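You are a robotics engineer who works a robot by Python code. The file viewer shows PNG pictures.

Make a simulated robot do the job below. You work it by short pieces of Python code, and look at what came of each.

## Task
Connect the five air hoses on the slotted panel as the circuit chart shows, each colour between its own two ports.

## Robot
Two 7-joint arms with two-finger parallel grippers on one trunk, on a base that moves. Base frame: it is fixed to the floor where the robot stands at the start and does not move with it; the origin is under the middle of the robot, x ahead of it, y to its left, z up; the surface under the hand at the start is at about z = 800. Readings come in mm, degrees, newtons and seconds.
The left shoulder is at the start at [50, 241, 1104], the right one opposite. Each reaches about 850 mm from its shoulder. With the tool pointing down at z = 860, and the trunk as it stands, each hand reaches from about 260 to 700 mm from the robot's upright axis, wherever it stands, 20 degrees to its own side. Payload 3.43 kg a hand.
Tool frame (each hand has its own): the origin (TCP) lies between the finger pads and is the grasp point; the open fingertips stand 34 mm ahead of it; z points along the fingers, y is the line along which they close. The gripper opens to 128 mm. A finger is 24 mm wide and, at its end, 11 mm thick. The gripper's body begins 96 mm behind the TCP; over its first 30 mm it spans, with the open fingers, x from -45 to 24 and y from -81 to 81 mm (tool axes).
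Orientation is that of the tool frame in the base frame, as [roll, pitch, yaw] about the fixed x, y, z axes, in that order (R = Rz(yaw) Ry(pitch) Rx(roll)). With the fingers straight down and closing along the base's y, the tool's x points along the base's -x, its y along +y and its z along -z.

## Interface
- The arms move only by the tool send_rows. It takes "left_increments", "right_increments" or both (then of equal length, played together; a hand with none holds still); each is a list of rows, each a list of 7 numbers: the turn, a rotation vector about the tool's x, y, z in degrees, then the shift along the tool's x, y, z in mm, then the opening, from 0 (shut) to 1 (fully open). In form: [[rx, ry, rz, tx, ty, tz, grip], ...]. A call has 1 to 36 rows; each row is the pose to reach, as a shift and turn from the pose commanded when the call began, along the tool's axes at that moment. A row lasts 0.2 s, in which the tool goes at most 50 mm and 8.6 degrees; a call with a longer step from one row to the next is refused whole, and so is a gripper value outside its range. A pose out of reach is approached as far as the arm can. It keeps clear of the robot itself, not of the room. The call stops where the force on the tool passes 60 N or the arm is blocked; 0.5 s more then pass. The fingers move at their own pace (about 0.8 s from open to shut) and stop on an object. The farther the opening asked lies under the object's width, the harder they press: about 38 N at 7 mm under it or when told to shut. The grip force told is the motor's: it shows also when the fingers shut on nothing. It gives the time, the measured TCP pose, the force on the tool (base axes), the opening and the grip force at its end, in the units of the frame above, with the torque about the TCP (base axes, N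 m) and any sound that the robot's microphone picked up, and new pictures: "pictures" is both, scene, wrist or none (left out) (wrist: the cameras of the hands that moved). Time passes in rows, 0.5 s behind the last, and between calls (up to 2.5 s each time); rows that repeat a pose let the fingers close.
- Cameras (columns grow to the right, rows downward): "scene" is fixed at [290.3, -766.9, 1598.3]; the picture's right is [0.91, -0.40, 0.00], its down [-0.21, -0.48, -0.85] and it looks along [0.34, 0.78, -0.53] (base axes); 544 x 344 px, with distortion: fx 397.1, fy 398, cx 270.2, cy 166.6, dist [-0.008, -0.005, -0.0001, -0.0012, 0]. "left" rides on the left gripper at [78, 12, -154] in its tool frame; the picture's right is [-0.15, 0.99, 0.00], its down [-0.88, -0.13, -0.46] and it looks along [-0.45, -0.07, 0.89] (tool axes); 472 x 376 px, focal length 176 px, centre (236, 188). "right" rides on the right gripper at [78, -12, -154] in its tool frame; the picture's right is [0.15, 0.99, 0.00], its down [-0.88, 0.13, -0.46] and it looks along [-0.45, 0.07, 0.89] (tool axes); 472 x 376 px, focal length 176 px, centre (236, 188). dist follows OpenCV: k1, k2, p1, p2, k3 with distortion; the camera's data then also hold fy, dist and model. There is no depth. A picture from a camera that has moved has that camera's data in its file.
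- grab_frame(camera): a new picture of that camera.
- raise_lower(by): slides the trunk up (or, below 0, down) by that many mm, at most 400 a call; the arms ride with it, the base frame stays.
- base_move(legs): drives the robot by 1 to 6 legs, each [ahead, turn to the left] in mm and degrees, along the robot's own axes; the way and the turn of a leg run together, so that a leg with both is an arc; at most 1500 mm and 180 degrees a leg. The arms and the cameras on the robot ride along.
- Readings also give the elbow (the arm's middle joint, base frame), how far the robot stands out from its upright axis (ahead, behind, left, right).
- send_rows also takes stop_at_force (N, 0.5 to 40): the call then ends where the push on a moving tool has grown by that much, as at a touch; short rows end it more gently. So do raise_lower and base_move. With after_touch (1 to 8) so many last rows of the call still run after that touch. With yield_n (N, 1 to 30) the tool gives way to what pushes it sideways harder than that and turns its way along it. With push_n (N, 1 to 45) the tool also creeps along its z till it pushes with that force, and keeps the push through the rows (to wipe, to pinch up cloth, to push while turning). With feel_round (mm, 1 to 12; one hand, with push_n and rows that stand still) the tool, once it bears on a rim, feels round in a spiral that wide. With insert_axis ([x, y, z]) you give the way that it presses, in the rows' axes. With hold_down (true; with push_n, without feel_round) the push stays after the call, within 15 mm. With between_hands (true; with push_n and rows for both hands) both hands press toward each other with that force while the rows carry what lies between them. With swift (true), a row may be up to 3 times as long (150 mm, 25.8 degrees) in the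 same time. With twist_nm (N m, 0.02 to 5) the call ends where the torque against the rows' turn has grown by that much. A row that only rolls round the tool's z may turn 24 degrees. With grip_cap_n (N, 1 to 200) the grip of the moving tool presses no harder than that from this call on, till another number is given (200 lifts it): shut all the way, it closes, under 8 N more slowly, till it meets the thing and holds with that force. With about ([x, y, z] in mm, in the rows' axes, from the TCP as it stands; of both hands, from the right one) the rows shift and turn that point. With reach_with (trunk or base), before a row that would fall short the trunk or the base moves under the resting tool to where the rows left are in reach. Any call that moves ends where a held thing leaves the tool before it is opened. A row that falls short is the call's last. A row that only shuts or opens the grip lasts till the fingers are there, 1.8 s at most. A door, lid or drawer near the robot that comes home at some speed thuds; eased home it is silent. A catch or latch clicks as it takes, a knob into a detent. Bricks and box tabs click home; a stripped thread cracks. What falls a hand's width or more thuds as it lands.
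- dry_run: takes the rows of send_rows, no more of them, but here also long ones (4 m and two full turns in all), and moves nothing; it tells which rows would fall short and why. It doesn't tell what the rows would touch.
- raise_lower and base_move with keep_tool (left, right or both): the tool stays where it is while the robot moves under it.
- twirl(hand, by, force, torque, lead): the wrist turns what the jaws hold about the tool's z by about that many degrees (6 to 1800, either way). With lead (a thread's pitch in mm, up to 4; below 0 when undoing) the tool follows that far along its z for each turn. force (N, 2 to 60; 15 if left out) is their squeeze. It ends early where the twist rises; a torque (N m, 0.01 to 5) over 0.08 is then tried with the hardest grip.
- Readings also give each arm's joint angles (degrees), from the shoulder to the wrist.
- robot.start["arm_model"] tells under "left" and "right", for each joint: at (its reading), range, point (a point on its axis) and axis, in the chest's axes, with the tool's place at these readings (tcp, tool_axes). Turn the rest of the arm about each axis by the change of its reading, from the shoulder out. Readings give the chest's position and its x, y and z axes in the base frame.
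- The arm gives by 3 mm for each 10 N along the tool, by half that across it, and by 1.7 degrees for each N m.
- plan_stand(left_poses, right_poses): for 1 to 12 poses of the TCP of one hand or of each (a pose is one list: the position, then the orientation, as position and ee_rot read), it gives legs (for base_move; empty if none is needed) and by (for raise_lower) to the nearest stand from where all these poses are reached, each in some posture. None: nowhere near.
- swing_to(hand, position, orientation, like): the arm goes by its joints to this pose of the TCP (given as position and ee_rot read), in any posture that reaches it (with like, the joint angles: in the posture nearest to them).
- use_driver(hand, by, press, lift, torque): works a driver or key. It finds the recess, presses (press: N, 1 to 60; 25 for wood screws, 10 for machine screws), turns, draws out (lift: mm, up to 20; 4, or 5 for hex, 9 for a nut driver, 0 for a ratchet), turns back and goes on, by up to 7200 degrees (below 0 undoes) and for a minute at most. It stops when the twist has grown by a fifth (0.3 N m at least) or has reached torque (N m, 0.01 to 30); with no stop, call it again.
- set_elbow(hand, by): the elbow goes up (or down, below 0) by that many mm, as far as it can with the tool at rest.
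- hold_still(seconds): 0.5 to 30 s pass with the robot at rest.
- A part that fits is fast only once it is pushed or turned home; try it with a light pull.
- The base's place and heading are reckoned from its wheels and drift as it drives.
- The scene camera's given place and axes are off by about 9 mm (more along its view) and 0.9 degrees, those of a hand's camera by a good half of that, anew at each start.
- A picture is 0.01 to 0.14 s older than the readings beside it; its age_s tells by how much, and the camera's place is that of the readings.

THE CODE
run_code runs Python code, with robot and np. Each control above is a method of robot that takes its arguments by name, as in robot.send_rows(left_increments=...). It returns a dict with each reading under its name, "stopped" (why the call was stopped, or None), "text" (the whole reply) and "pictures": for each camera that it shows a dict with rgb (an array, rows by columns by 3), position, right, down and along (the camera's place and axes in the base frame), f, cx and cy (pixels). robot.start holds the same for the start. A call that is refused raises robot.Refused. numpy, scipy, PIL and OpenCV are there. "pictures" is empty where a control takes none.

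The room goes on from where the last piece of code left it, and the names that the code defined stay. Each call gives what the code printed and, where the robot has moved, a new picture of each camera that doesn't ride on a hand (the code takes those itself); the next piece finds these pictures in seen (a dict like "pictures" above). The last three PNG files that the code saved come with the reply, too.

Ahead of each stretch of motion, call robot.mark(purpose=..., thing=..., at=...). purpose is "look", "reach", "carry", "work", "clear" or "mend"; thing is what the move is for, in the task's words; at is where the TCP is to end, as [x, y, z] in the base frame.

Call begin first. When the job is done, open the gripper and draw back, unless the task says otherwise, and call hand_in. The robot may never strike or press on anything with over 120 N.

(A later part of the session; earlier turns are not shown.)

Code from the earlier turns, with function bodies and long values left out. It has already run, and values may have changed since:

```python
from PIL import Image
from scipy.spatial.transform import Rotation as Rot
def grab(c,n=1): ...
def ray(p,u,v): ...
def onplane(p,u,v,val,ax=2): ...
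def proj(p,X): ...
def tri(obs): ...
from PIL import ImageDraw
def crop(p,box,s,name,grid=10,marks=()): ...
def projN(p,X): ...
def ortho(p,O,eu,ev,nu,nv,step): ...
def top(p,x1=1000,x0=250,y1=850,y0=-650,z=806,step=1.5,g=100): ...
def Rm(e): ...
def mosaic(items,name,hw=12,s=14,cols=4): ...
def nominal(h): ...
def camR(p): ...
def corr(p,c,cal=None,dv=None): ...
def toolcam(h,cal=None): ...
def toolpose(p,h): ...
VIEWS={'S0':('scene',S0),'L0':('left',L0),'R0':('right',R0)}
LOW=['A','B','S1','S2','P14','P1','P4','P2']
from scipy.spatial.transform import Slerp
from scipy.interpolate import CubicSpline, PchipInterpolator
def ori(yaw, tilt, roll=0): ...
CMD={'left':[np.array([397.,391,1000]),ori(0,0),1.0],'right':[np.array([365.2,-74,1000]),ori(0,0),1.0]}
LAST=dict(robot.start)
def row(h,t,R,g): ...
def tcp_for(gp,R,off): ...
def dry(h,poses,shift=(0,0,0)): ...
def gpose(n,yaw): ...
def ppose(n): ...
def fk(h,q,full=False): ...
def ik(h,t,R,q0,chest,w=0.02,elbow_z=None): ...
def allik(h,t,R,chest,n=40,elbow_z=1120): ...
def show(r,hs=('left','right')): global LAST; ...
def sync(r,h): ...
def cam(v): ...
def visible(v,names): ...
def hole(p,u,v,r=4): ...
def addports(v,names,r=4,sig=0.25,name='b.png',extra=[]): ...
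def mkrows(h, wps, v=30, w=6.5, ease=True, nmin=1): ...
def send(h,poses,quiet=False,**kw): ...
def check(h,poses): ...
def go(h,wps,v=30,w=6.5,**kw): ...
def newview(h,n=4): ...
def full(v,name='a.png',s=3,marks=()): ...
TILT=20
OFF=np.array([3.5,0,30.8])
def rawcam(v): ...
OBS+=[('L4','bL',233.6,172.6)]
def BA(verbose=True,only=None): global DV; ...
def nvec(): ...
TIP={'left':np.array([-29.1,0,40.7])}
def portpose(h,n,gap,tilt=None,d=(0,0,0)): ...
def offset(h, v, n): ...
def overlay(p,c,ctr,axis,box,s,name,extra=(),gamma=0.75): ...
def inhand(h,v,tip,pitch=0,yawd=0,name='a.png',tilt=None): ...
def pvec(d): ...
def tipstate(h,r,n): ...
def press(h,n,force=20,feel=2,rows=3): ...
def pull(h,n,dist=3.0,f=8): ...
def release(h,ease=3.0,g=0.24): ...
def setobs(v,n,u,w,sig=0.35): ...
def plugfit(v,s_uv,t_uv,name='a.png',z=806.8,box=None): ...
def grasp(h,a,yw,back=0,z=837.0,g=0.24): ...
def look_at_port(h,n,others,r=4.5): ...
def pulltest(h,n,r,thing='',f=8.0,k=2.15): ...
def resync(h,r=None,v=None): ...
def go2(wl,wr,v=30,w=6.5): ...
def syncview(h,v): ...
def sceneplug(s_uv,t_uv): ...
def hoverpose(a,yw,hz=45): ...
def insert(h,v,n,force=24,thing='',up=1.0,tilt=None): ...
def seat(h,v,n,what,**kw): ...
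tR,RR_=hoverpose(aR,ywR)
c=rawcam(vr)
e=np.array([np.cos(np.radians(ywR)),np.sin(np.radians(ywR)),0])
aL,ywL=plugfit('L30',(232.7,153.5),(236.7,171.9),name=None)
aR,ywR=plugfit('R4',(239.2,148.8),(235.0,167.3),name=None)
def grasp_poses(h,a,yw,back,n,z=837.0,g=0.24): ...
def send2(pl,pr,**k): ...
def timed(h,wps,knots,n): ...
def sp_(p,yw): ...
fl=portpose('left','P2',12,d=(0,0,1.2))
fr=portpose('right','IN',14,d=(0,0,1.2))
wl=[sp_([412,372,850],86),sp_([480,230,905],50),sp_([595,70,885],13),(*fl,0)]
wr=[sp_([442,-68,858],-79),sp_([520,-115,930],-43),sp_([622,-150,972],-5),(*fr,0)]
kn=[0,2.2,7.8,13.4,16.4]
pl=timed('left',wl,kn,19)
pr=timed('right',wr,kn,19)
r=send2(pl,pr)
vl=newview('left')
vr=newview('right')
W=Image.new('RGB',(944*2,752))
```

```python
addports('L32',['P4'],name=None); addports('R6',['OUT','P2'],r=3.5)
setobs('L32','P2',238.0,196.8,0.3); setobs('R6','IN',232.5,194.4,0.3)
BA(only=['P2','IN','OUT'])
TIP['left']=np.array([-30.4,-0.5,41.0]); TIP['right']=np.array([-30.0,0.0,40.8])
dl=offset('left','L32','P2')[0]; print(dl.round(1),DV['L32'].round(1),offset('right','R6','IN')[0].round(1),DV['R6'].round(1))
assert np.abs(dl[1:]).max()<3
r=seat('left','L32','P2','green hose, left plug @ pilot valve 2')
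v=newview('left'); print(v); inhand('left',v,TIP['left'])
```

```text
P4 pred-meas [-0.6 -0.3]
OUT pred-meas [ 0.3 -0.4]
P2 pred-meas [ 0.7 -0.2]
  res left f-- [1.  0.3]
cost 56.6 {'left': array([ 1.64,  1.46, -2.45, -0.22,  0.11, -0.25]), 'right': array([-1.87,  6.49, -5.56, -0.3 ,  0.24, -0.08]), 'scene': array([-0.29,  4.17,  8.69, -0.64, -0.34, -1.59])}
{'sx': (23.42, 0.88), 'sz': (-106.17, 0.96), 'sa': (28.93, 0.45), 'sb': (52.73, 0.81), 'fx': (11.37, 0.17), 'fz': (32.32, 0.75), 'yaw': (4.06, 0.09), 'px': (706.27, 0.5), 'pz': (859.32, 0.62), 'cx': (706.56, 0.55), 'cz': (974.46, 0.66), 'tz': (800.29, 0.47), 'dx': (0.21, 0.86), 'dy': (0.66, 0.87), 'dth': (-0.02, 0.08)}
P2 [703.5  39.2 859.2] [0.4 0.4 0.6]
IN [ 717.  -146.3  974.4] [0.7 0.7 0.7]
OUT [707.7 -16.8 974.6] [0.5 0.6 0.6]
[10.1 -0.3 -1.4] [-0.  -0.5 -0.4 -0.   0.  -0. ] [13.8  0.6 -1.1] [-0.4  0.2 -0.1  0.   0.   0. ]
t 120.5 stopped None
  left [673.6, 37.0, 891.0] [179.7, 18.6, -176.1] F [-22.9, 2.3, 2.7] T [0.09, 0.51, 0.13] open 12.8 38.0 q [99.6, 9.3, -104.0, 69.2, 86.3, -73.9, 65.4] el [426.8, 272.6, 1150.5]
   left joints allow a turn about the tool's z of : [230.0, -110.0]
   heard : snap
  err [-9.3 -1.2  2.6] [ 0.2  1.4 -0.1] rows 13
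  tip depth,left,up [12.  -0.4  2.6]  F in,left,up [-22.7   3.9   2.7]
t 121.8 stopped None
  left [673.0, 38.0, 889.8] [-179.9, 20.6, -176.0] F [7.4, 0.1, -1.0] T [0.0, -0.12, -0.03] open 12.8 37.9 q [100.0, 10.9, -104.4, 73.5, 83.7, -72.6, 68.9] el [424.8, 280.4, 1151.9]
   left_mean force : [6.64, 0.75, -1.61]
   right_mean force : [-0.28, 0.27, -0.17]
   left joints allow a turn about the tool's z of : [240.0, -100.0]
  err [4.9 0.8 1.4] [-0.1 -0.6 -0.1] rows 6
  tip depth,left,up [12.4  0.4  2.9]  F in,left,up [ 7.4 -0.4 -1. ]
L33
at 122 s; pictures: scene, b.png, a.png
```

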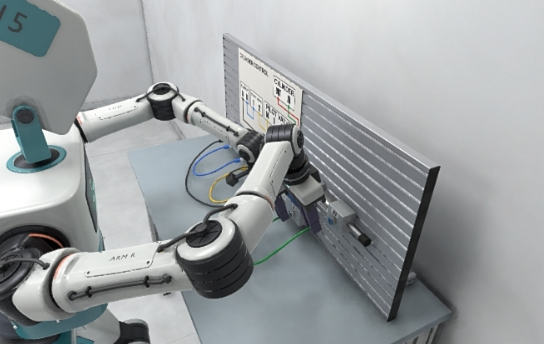

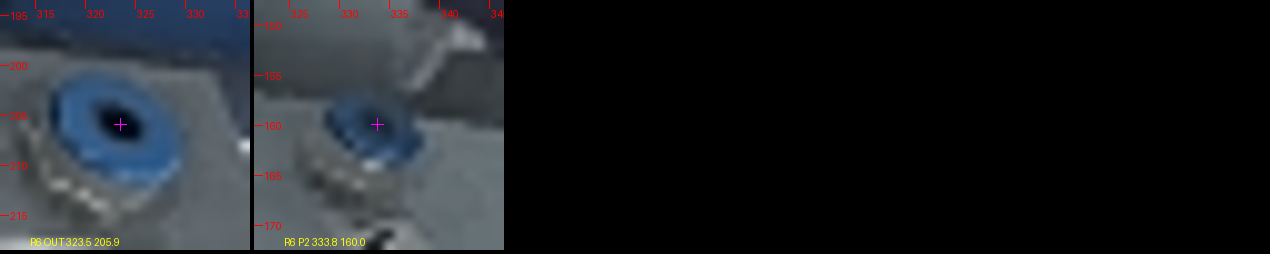

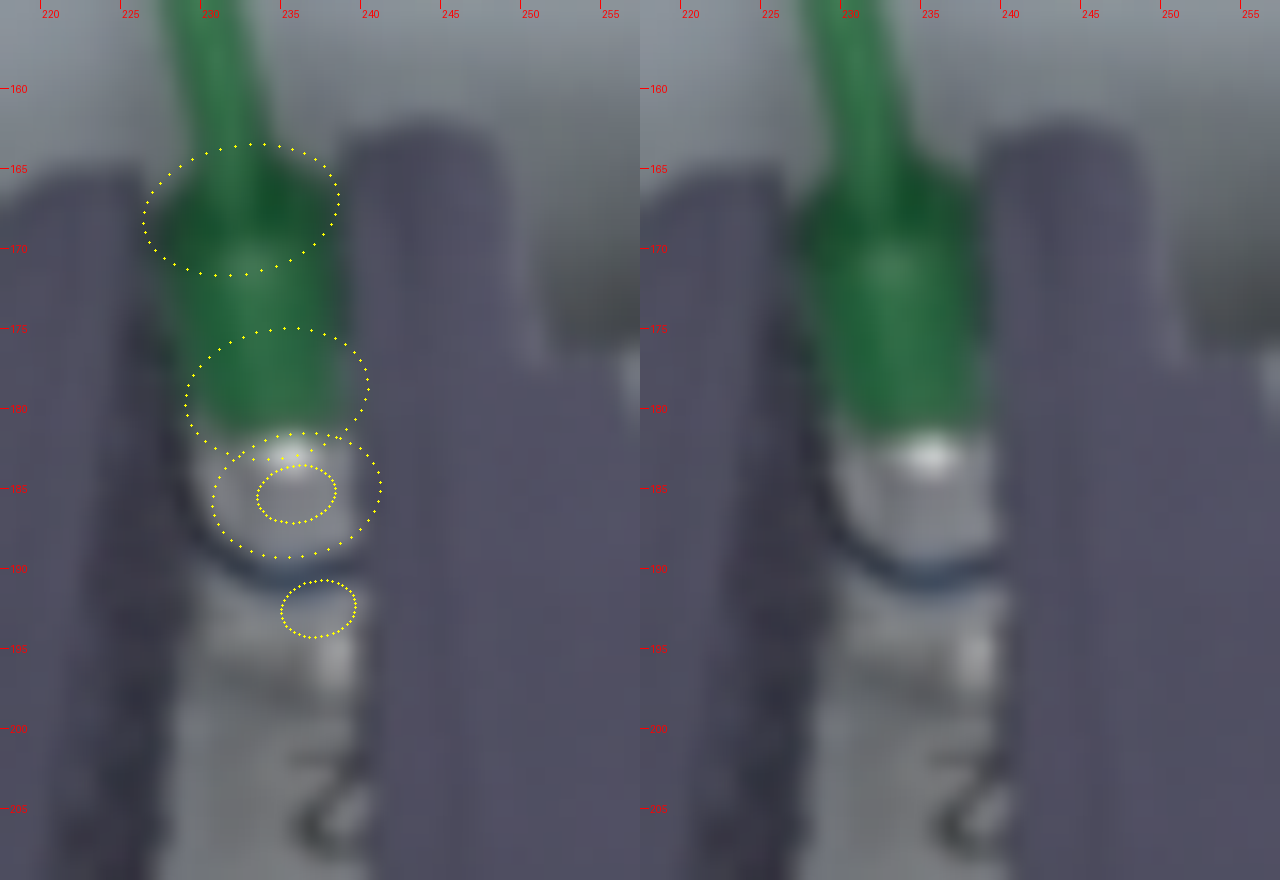

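```python
Fm=np.array(r['left_mean force'])@nvec()
robot.mark(purpose='clear',thing='green hose, left plug',at=list(np.array(r['left_position'])))
r=release('left',Fm/2.2); resync('left',r)
vr=newview('right'); addports(vr,['OUT'],r=3.5,name=None); o6=[o for o in OBS if o[:2]==('R6','OUT')][0]; o7=[o for o in OBS if o[:2]==(vr,'OUT')][0]
setobs(vr,'IN',232.5+o7[2]-o6[2],194.4+o7[3]-o6[3],0.4); BA(verbose=False)
d=offset('right',vr,'IN')[0]; print(vr,d.round(1)); assert np.abs(d[1:]).max()<3
r=seat('right',vr,'IN','green hose, right plug @ cylinder IN')
v=newview('right'); print(v); inhand('right',v,TIP['right'])
```

```text
OUT pred-meas [ 0.3 -0.3]
R7 [13.9  0.9 -0.7]
t 126.2 stopped None
  right [686.8, -148.2, 1005.6] [-179.5, 18.5, -175.9] F [-22.7, -4.5, 2.5] T [-0.05, 0.42, -0.09] open 12.7 38.0 q [109.5, 24.8, -99.4, 71.9, -85.7, 81.3, -137.3] el [394.0, -354.3, 1198.8]
   right joints allow a turn about the tool's z of : [310.0, -30.0]
   heard : snap
  err [-10.2  -0.5   2.1] [-0.6  1.5 -0.1] rows 14
  tip depth,left,up [11.  -0.1  2. ]  F in,left,up [-23.   -2.9   2.5]
t 127.4 stopped None
  right [685.1, -148.4, 1004.3] [-179.8, 20.7, -176.1] F [8.5, 0.2, -1.3] T [-0.06, -0.18, -0.01] open 12.7 37.7 q [110.0, 27.0, -99.4, 76.4, -87.5, 79.5, -134.5] el [388.2, -364.0, 1199.5]
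   left_mean force : [-0.15, 0.38, 0.46]
   right_mean force : [8.87, -0.17, -0.63]
   right joints allow a turn about the tool's z of : [310.0, -30.0]
  err [3.  0.4 0.8] [-0.1 -0.7 -0.2] rows 6
  tip depth,left,up [10.4 -0.1  2.3]  F in,left,up [ 8.5 -0.4 -1.3]
R8
at 127 s; pictures: scene, a.png
```

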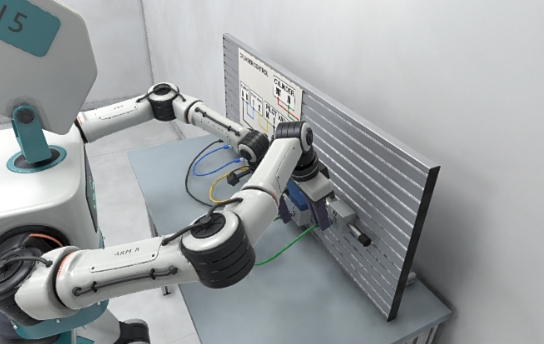

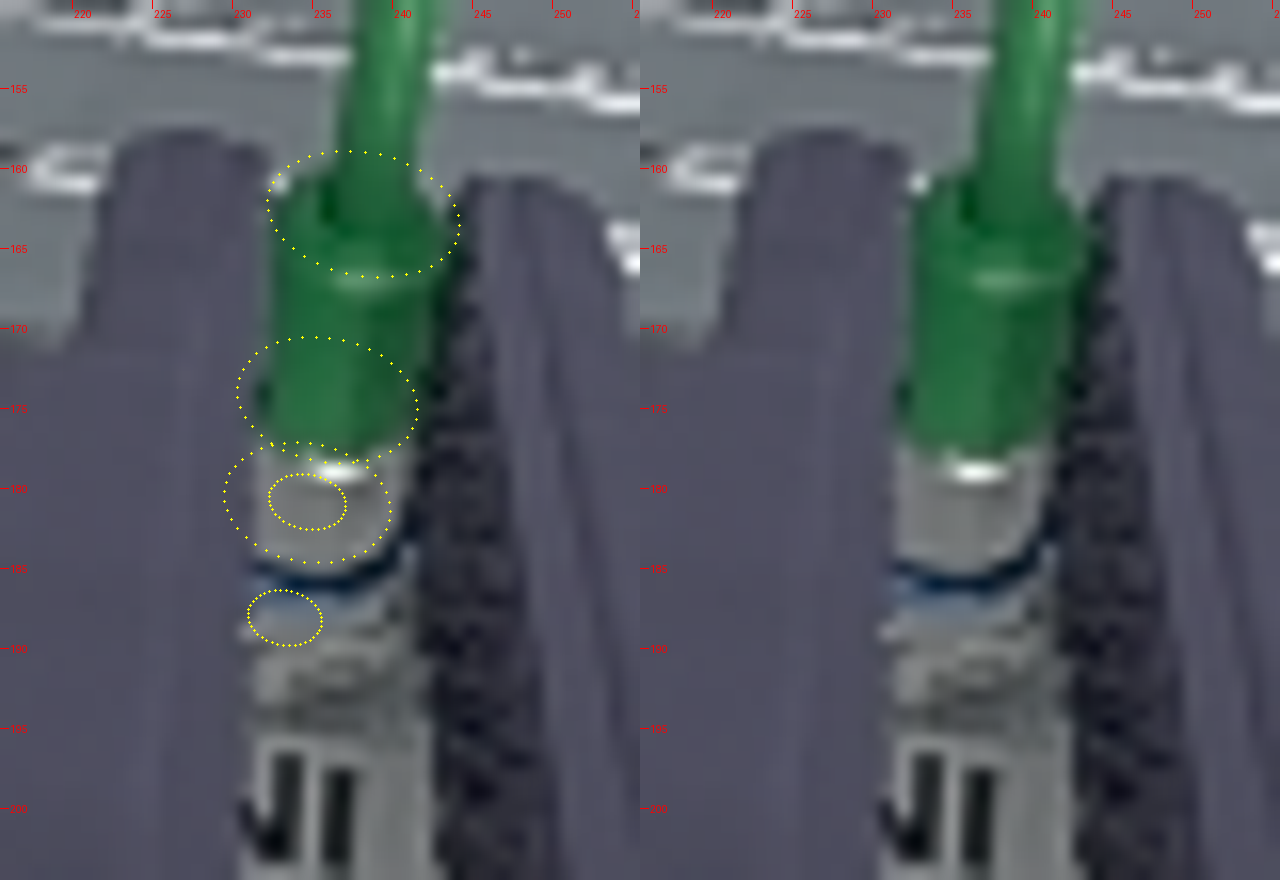

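```python
vs=['L1','R1','L2','L3','L10','L14','L18','L22','L26','L30','R2','R3','R4','R6','L24','L28']
W=Image.new('RGB',(472*4,376*4))
for i,v in enumerate(vs):
    a=VIEWS[v][1]['rgb'].astype(float)
    red=np.clip((a[...,0]-np.maximum(a[...,1],a[...,2])-0.6*np.abs(a[...,1]-a[...,2])-6)*12,0,255); g=a.mean(2)*0.6
    im=Image.fromarray(np.stack([np.clip(g+red,0,255),g*(1-red/255),g*(1-red/255)],-1).astype(np.uint8)); ImageDraw.Draw(im).text((5,5),v,fill=(255,255,0))
    W.paste(im,((i%4)*472,(i//4)*376))
W.save('a.png')
def onpanel(c,u,v,dx=0):
    o,d=ray(c,u,v); nn=nvec(); p0=np.array([758.3+dx,0,0]); return o+d*((p0-o)@nn)/(d@nn)
c=cam('S0'); print('top right',onpanel(c,429.5,168).round(0),'top left',onpanel(c,223,34.5).round(0),'back top right',onplane(c,440,166,onpanel(c,429.5,168)[2]).round(0),'table back corner',onplane(c,451,312,800).round(0))
c=rawcam('R3'); print('wall foot',onplane(c,311,231,0).round(0),onplane(c,281,122,0).round(0))
```

```text
top right [ 782. -335. 1222.] top left [ 711.  662. 1216.] back top right [ 804. -336. 1222.] table back corner [ 942. -373.  800.]
wall foot [1003. -488.    0.] [1014.  325.    0.]
at 127 s; pictures: a.png
```

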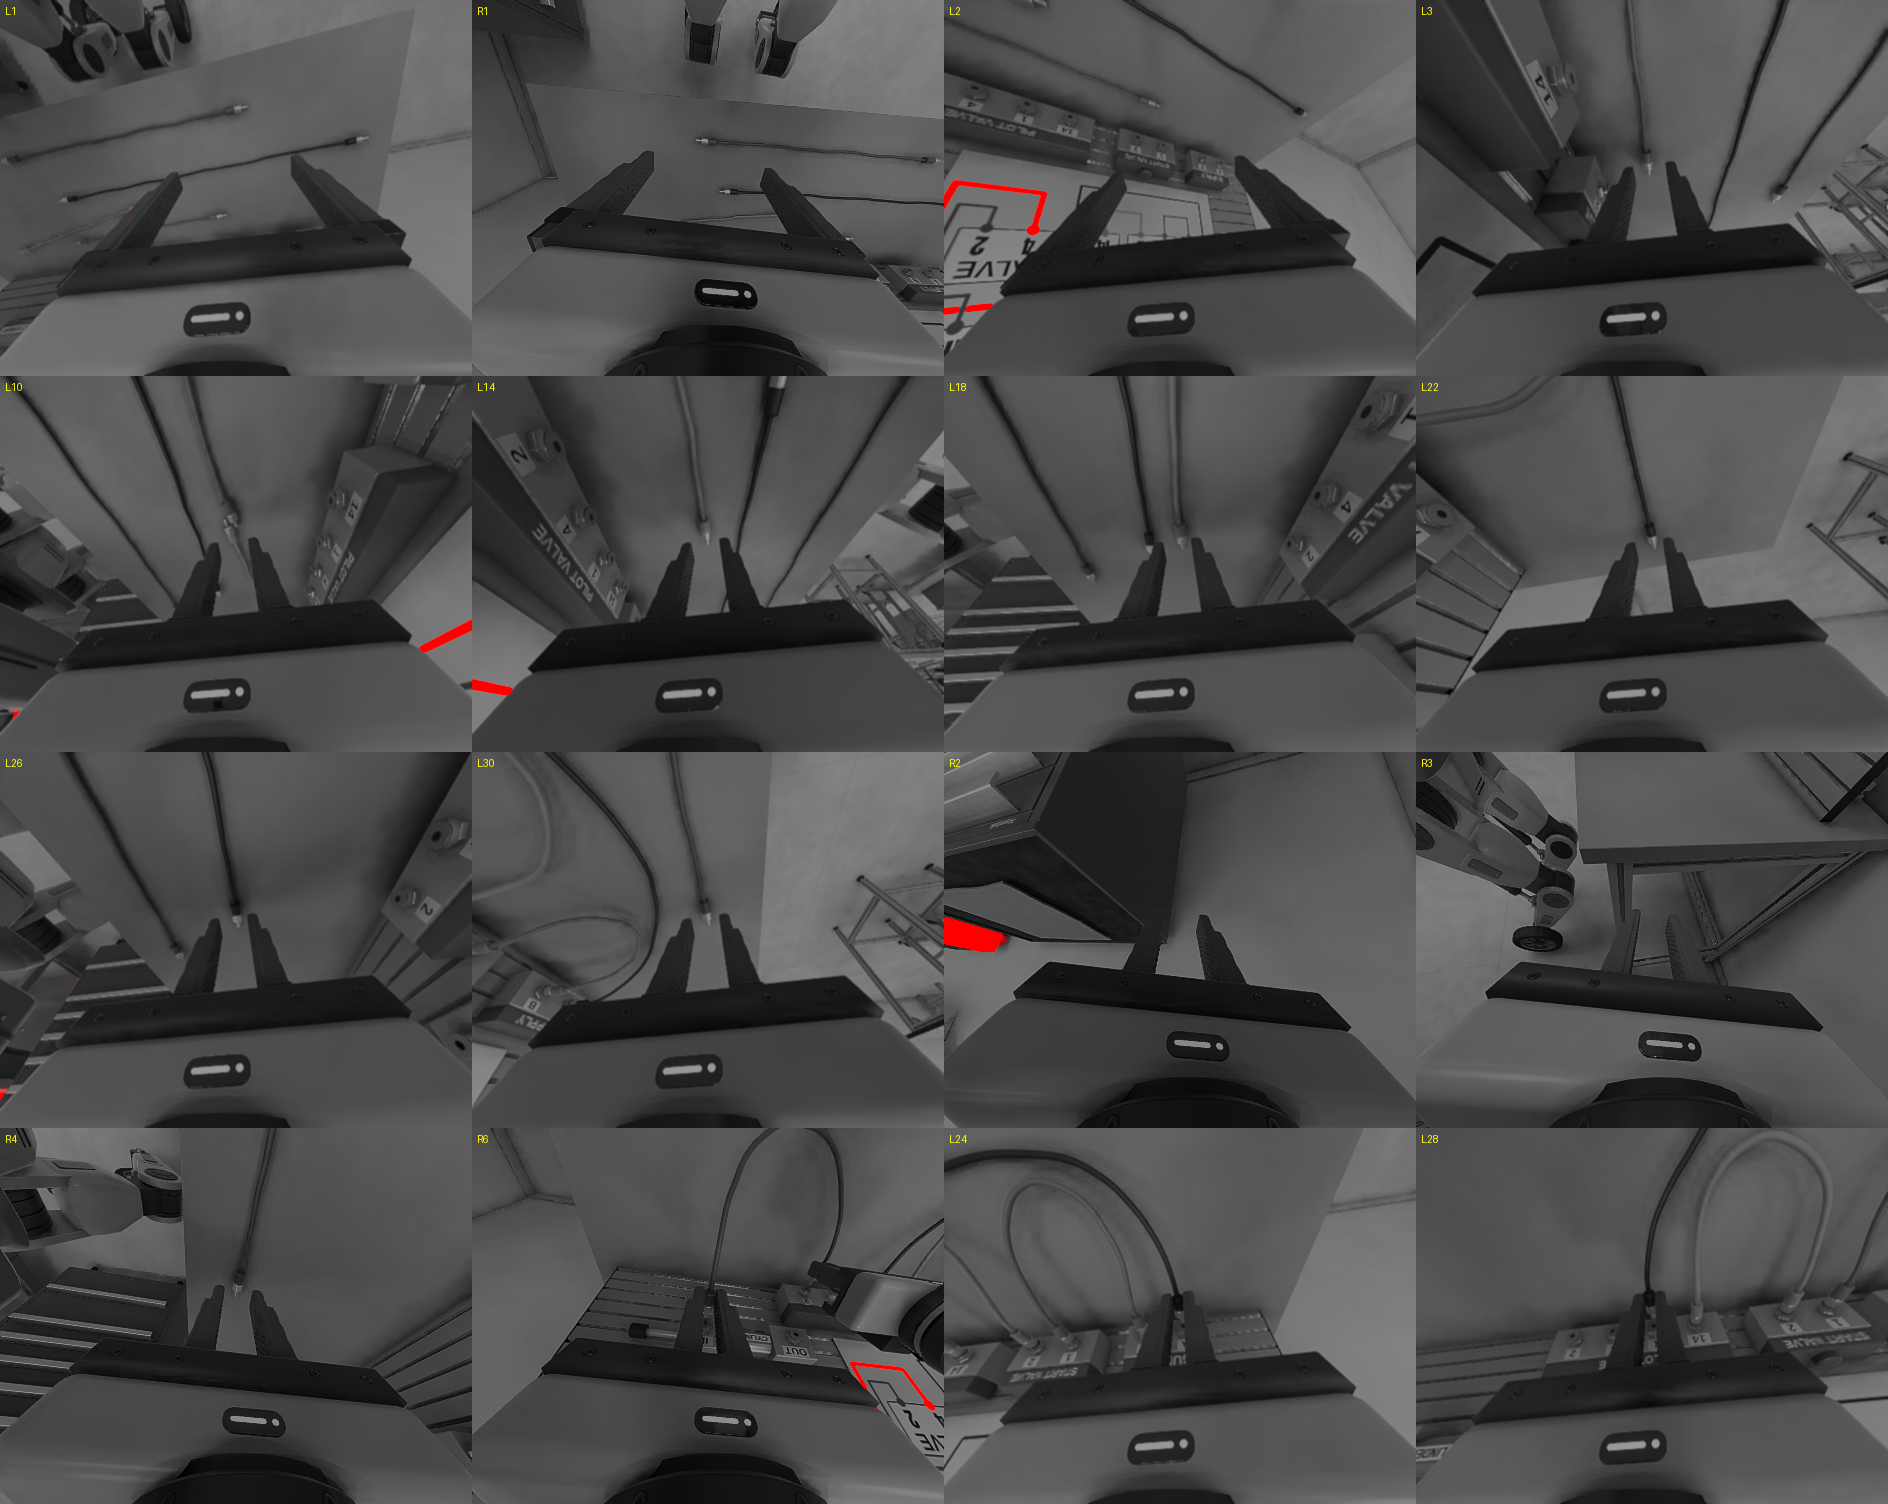

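```python
t0,R0_,_=CMD['left']
wl=[(t0+[-14,0,42],R0_,0.24),(np.array([560,170,1030]),ori(-70,-8),0.7),(np.array([585,290,1150]),ori(-176,-55),1.0)]
w2=[(np.array([675,300,1290]),ori(-176,-56),1.0),(np.array([800,300,1245]),ori(-176,-44),1.0)]
pl=mkrows('left',wl,38,7.5); print(len(pl),check('left',pl)); print(check('left',pl[1::2]+[pl[-1]]+[(w[0],w[1],1) for w in w2]))
q=np.array(LAST['left_joint angles'])
for t,R,g in pl[::3]+[pl[-1]]+w2:
    q,e,el=ik('left',t,R,q,np.array([70,0,1103.])); print(t.round(0),q.round(0),round(e,1),el.round(0),'cam',(t+R@[78,11.5,-154]).round(0))
```

```text
29 True
True
[666.  37. 909.] [ 102.   11. -103.   74.   86.  -75.   68.] 0.0 [ 422.  282. 1162.] cam [ 539.   40. 1027.]
[632.  49. 964.] [107.  15. -98.  78.  93. -83.  51.] 0.0 [ 412.  304. 1188.] cam [ 521.   76. 1094.]
[596.  89. 992.] [109.  22. -95.  82. 100. -91.  28.] 0.0 [ 400.  337. 1197.] cam [ 516.  139. 1137.]
[ 569.  138. 1012.] [ 110.   27.  -93.   84.  104. -100.    4.] 0.0 [ 388.  364. 1201.] cam [ 527.  197. 1169.]
[ 560.  175. 1034.] [ 112.   28.  -93.   82.  104. -108.  -19.] 0.0 [ 382.  369. 1209.] cam [ 552.  227. 1199.]
[ 560.  203. 1059.] [ 117.   31.  -94.   91.   97. -109.  -35.] 0.0 [ 367.  384. 1226.] cam [ 550.  233. 1229.]
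[ 562.  229. 1083.] [ 121.   37.  -94.  102.   89. -108.  -52.] 0.0 [ 344.  411. 1235.] cam [ 541.  238. 1255.]
[ 566.  252. 1106.] [ 124.   45.  -94.  112.   80. -103.  -70.] 0.0 [ 315.  445. 1233.] cam [ 528.  245. 1275.]
[ 573.  273. 1129.] [126.  55. -94. 120.  73. -94. -92.] 0.0 [ 278.  483. 1217.] cam [ 514.  256. 1290.]
[ 583.  288. 1148.] [ 126.   65.  -93.  122.   71.  -82. -115.] 0.0 [ 242.  513. 1192.] cam [ 505.  271. 1301.]
[ 585.  290. 1150.] [ 126.   66.  -93.  122.   71.  -80. -119.] 0.0 [ 238.  516. 1188.] cam [ 505.  273. 1302.]
[ 675  300 1290] [ 131.   46.  -89.   83.   78.  -81. -140.] 0.0 [ 293.  451. 1253.] cam [ 592.  283. 1441.]
[ 800  300 1245] [ 121.   16.  -87.   24.   83.  -78. -169.] 0.1 [ 381.  308. 1258.] cam [ 750.  285. 1410.]
at 127 s; pictures: scene
```

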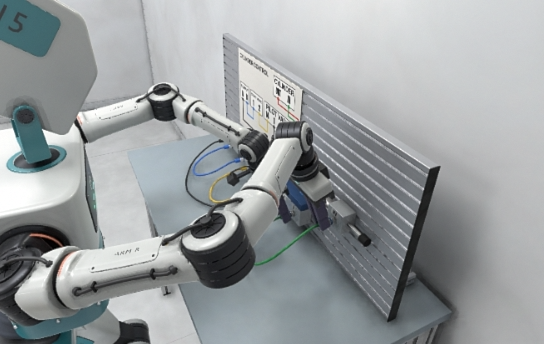

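```python
Fm=np.array(r['right_mean force'])@nvec() if 'right_mean force' in r else 8
robot.mark(purpose='clear',thing='green hose, both plugs',at=[470,-260,1070])
r=release('right',Fm/2.3); resync('right',r)
tr,Rr,_=CMD['right']; t0,R0_,_=CMD['left']
wl=[(t0+[-14,0,42],R0_,0.24),(np.array([560,170,1030]),ori(-70,-8),0.7),(np.array([575,290,1140]),ori(-172,-58),1.0)]
wr=[(tr+[-14,0,42],Rr,0.24),(np.array([580,-210,1070]),ori(2,16),0.7),(np.array([460,-280,1050]),ori(0,12),1.0)]
pl=mkrows('left',wl,40,7.8); pr=mkrows('right',wr,25,7); pr=pr+[pr[-1]]*(len(pl)-len(pr))
r=send2(pl,pr)
vl=newview('left'); print(vl); resync('left',r,vl); full(vl)
S_=grab('scene',6); crop(S_,(160,100,400,300),6,'b.png',grid=0)
```

```text
t 134.6 stopped None
  left [574.4, 289.1, 1139.9] [-179.6, -58.2, 7.6] F [0.8, -0.2, 0.8] T [-0.01, 0.02, 0.02] open 126.7 0.0 q [134.3, 65.9, -103.5, 128.1, 66.1, -79.7, -109.4] el [226.0, 516.2, 1199.0]
  right [461.2, -282.4, 1049.4] [179.5, 11.9, -179.7] F [0.0, -0.1, 0.0] T [0.0, 0.0, -0.01] open 125.7 0.2 q [125.4, 65.0, -94.9, 119.0, -73.0, 99.1, -125.3] el [246.8, -513.0, 1188.6]
   left joints allow a turn about the tool's z of : [60.0, -280.0]
   right joints allow a turn about the tool's z of : [300.0, -40.0]
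  err [-0.6 -0.9 -0.1]
  err [ 1.2 -2.4 -0.6]
L34
at 135 s; pictures: scene, a.png, b.png
```

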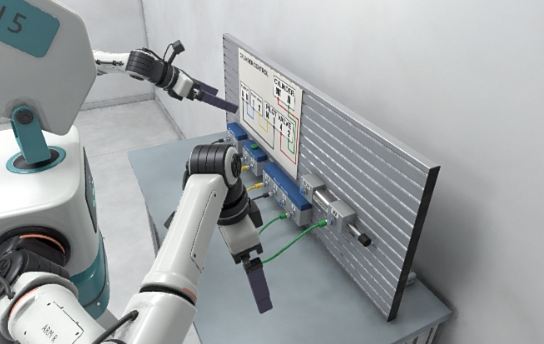

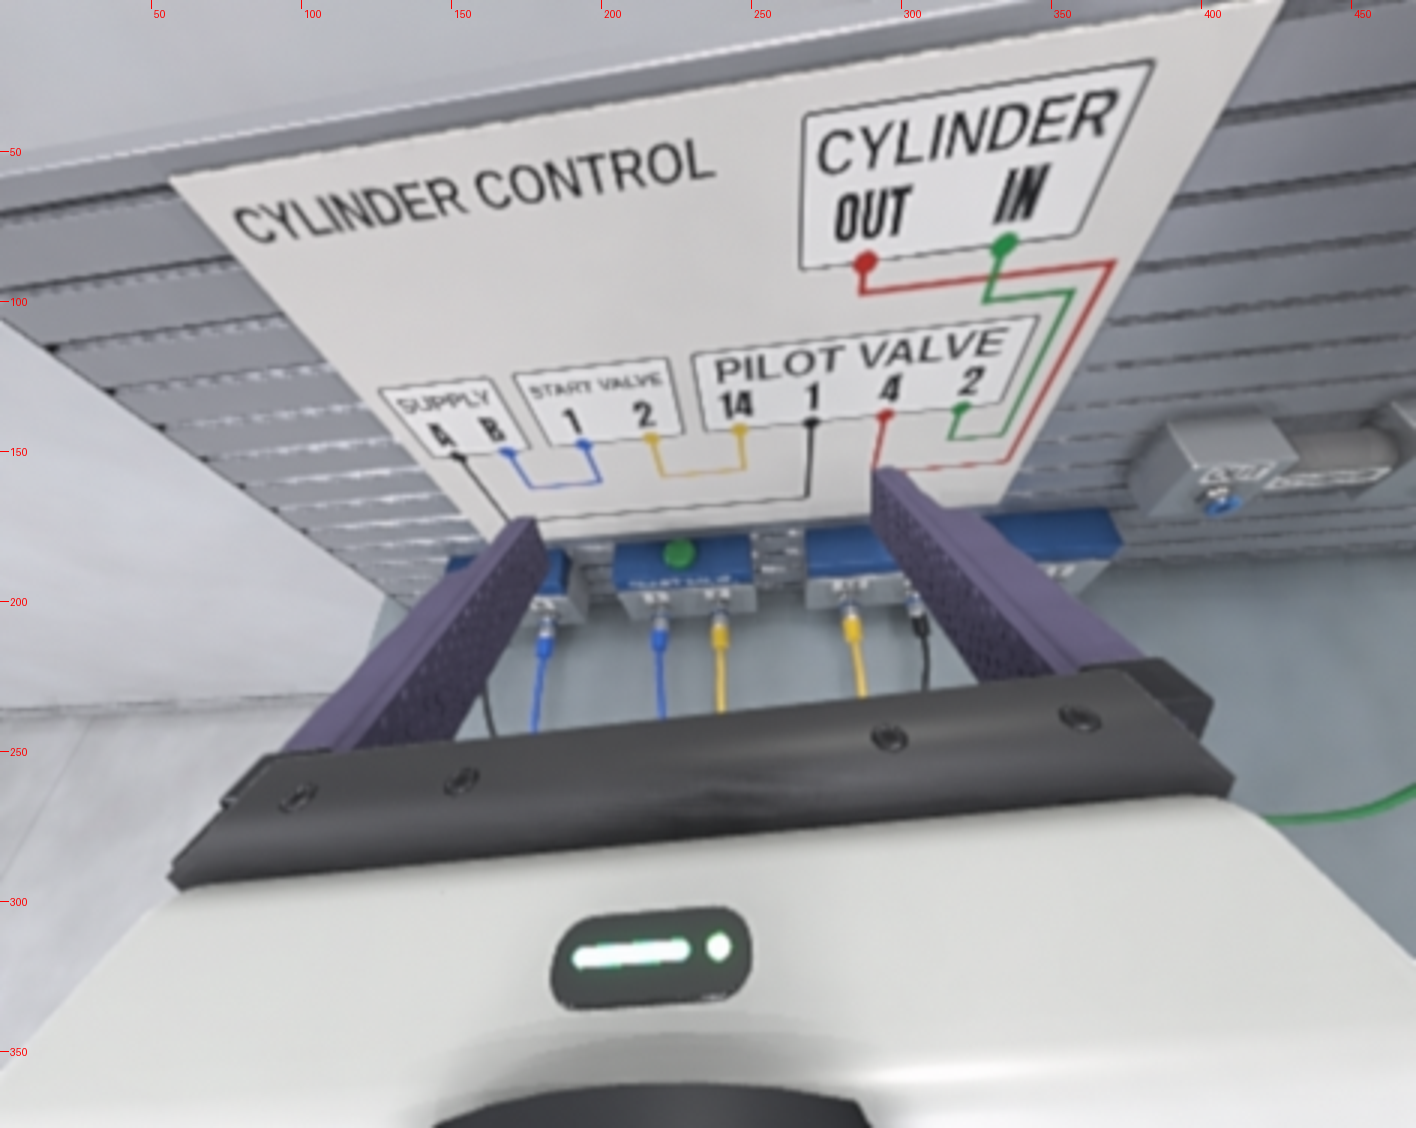

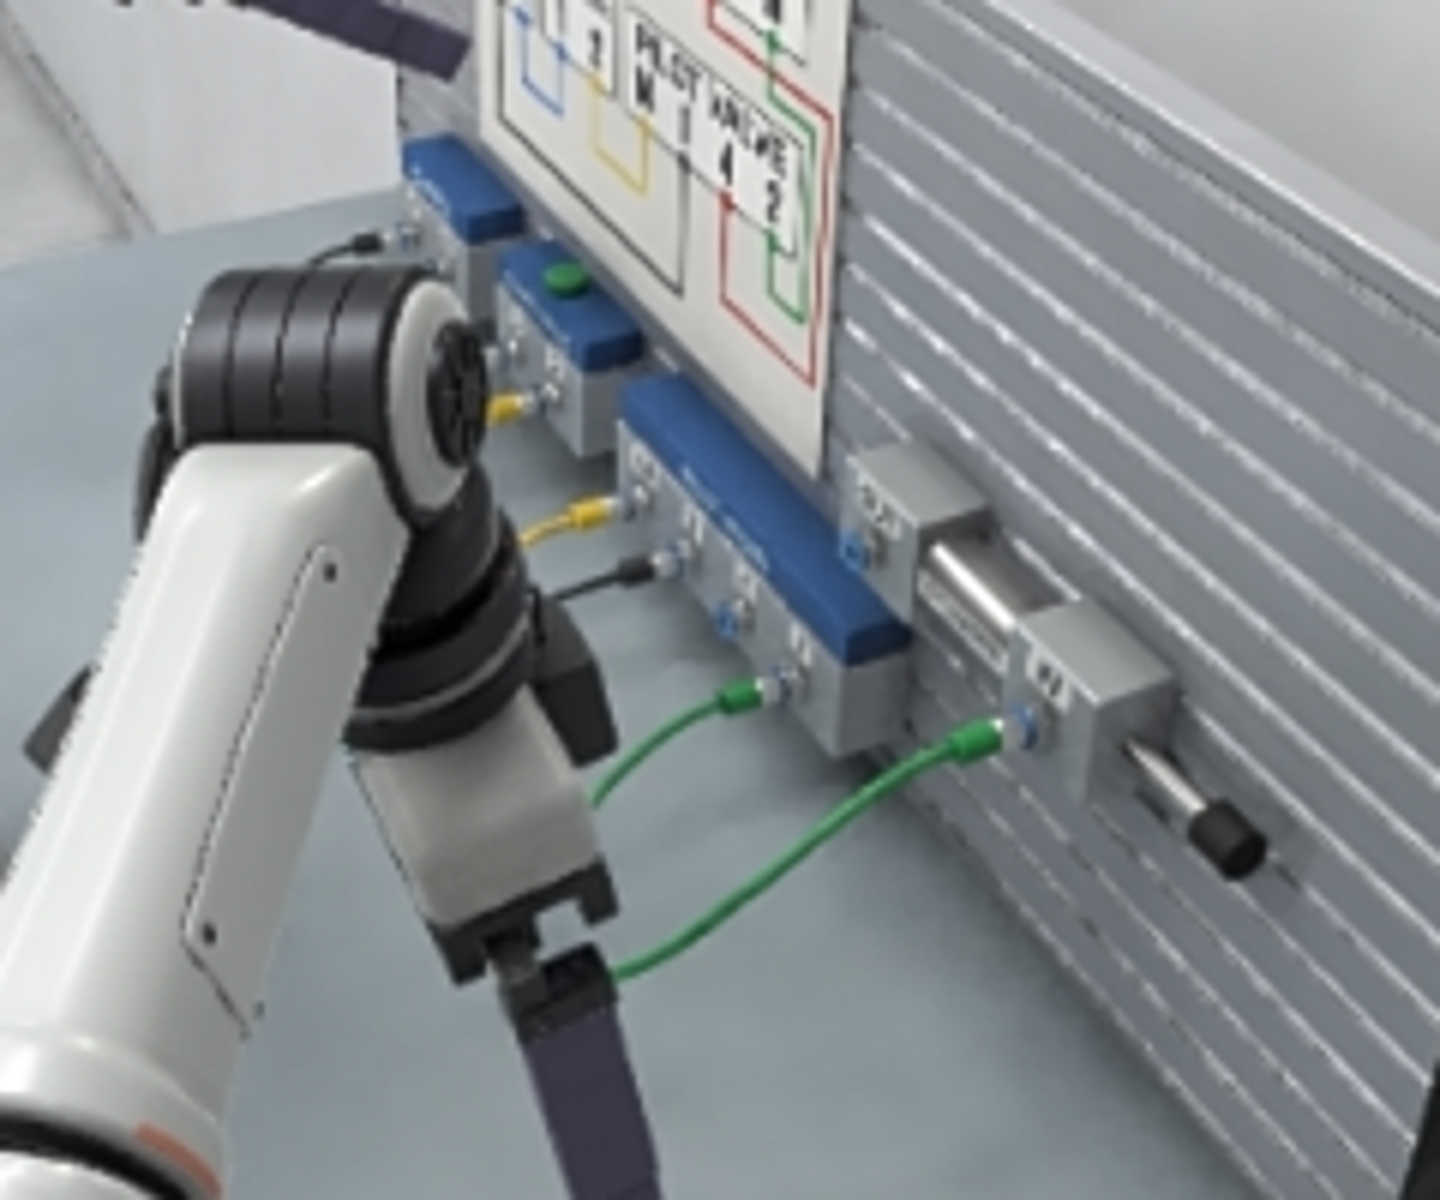

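```python
c=rawcam(vl); tp=[onpanel(c,u,v) for u,v in((57,53),(230,16.5))]; print(np.round(tp))
assert max(p[2] for p in tp)<1232
w2=[(np.array([672,300,1292]),ori(-171,-57),1.0),(np.array([798,300,1250]),ori(-170,-44),1.0)]
robot.mark(purpose='look',thing='red hose (behind the panel)',at=[798,300,1250])
r=go('left',w2,v=30,w=6)
vl=newview('left'); print(vl); resync('left',r,vl); full(vl)
```

```text
[[ 722.  511. 1213.]
 [ 737.  296. 1219.]]
t 137.4 stopped None
  left [798.2, 300.9, 1248.0] [179.6, -43.6, 10.1] F [-0.5, 0.2, 0.7] T [0.04, 0.02, 0.0] open 126.7 0.0 q [122.7, 13.9, -96.8, 22.1, 88.0, -78.1, -162.8] el [379.0, 295.2, 1268.5]
   left joints allow a turn about the tool's z of : [10.0, -330.0]
  err [ 0.2  0.9 -2. ] [-0.4  0.3 -0.2] rows 12
L35
at 137 s; pictures: scene, a.png
```

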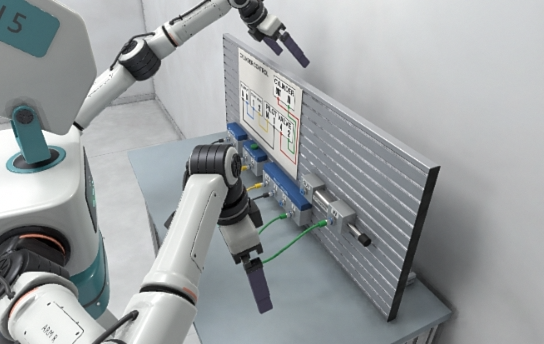

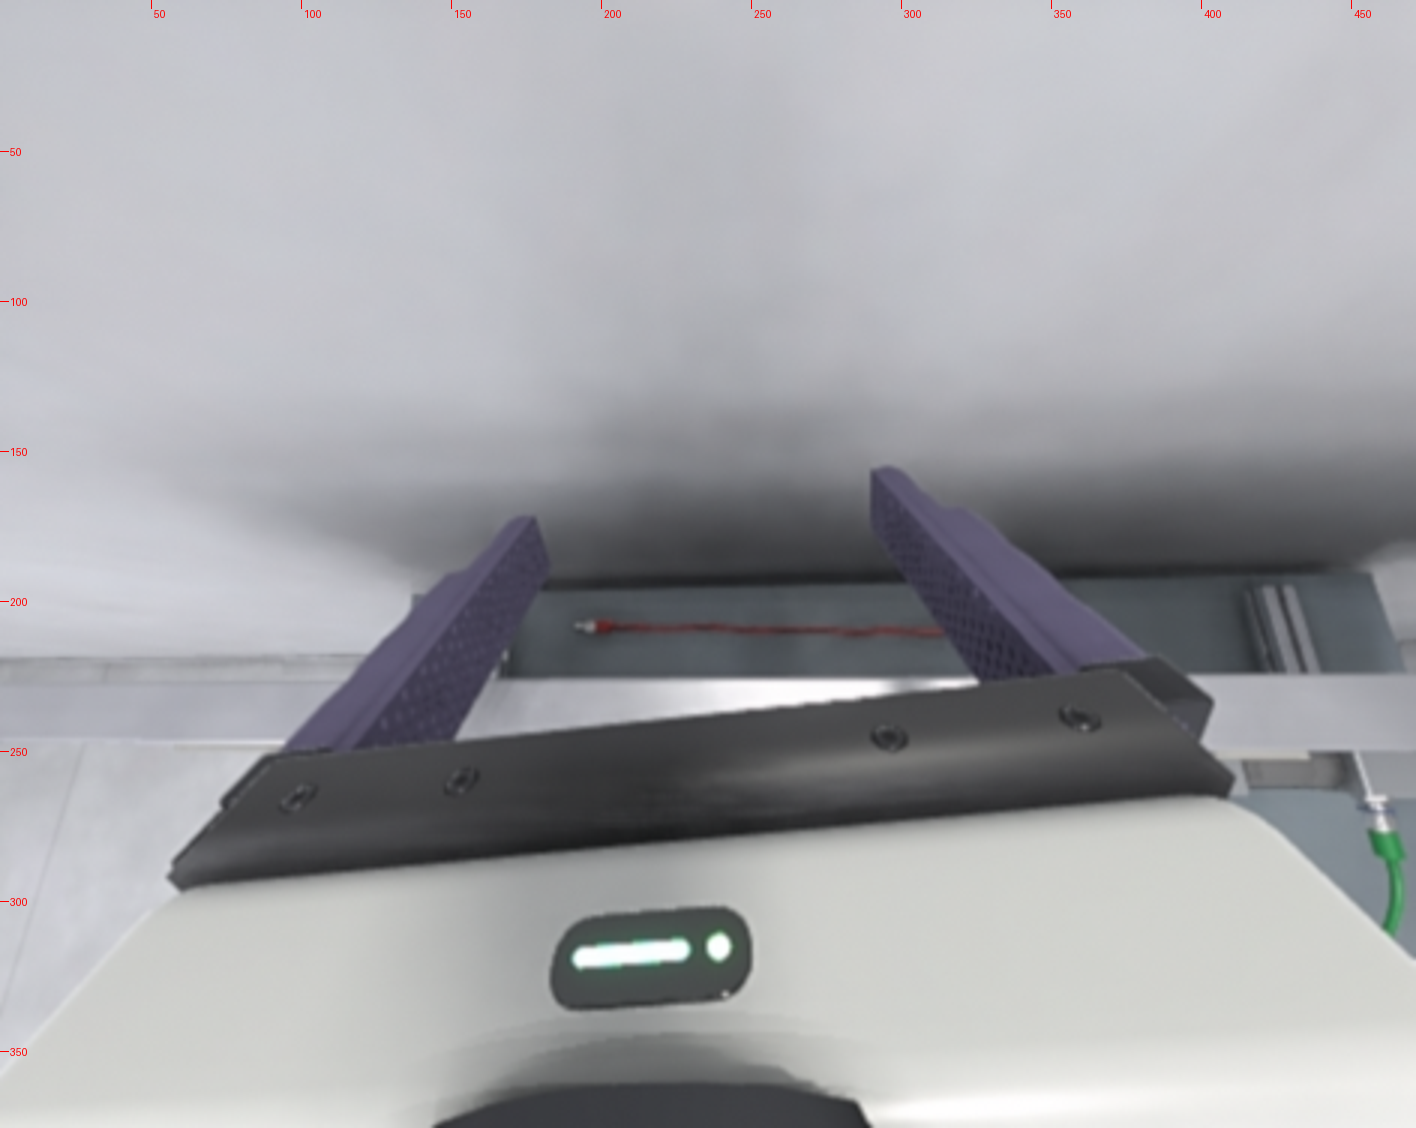

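```python
VIEWS[vl]=('left',grab('left',10)); p=VIEWS[vl][1]; q=dict(p); q['rgb']=(255*(p['rgb']/255.)**0.6).astype(np.uint8)
crop(q,(125,175,290,240),9,'a.png'); crop(q,(290,170,472,260),8,'b.png')
c=rawcam(vl); nn=nvec(); ll=np.array([-nn[1],nn[0],0]); P0=np.array([758.3,0,0])
def pc(X): X=np.array(X,float); return np.round([(X-P0)@nn,(X-P0)@ll,X[2]],0)
for n,u,v,z in [('red sleeve L',201,208.5,806.8),('red tip L',191,208.7,806.8),('hose',250,209.5,803),('hose',312,210.5,803),('table back L',137.5,198.5,800),('table back R',456.5,191,800),('table back mid',250,194.5,800),('foot R end',417,195.5,830),('foot R end2',430,195.5,830),('foot L',169,217,830),('panel top back',250,226,1219),('panel top back',50,227,1219),('panel top front',50,246.5,1219)]:
    X=onplane(c,u,v,z); print(n,X.round(0),'panel coords',pc(X))
print('cam',pc(c['position']))
crop(grab('scene',8),(360,230,470,344),10,'c.png')
```

```text
red sleeve L [837. 471. 807.] panel coords [112. 464. 807.]
red tip L [834. 508. 807.] panel coords [112. 501. 807.]
hose [844. 297. 803.] panel coords [107. 291. 803.]
hose [853.  90. 803.] panel coords [101.  83. 803.]
table back L [862. 725. 800.] panel coords [155. 716. 800.]
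table back R [ 943. -363.  800.] panel coords [ 158. -375.  800.]
table back mid [899. 300. 800.] panel coords [161. 290. 800.]
foot R end [ 913. -218.  830.] panel coords [ 139. -229.  830.]
foot R end2 [ 915. -255.  830.] panel coords [ 138. -265.  830.]
foot L [798. 573. 830.] panel coords [ 80. 568. 830.]
panel top back [ 761.  285. 1219.] panel coords [  22.  284. 1219.]
panel top back [ 743.  526. 1219.] panel coords [  22.  526. 1219.]
panel top front [ 721.  517. 1219.] panel coords [  -0.  519. 1219.]
cam [   9.  280. 1415.]
at 137 s; pictures: a.png, b.png, c.png
```

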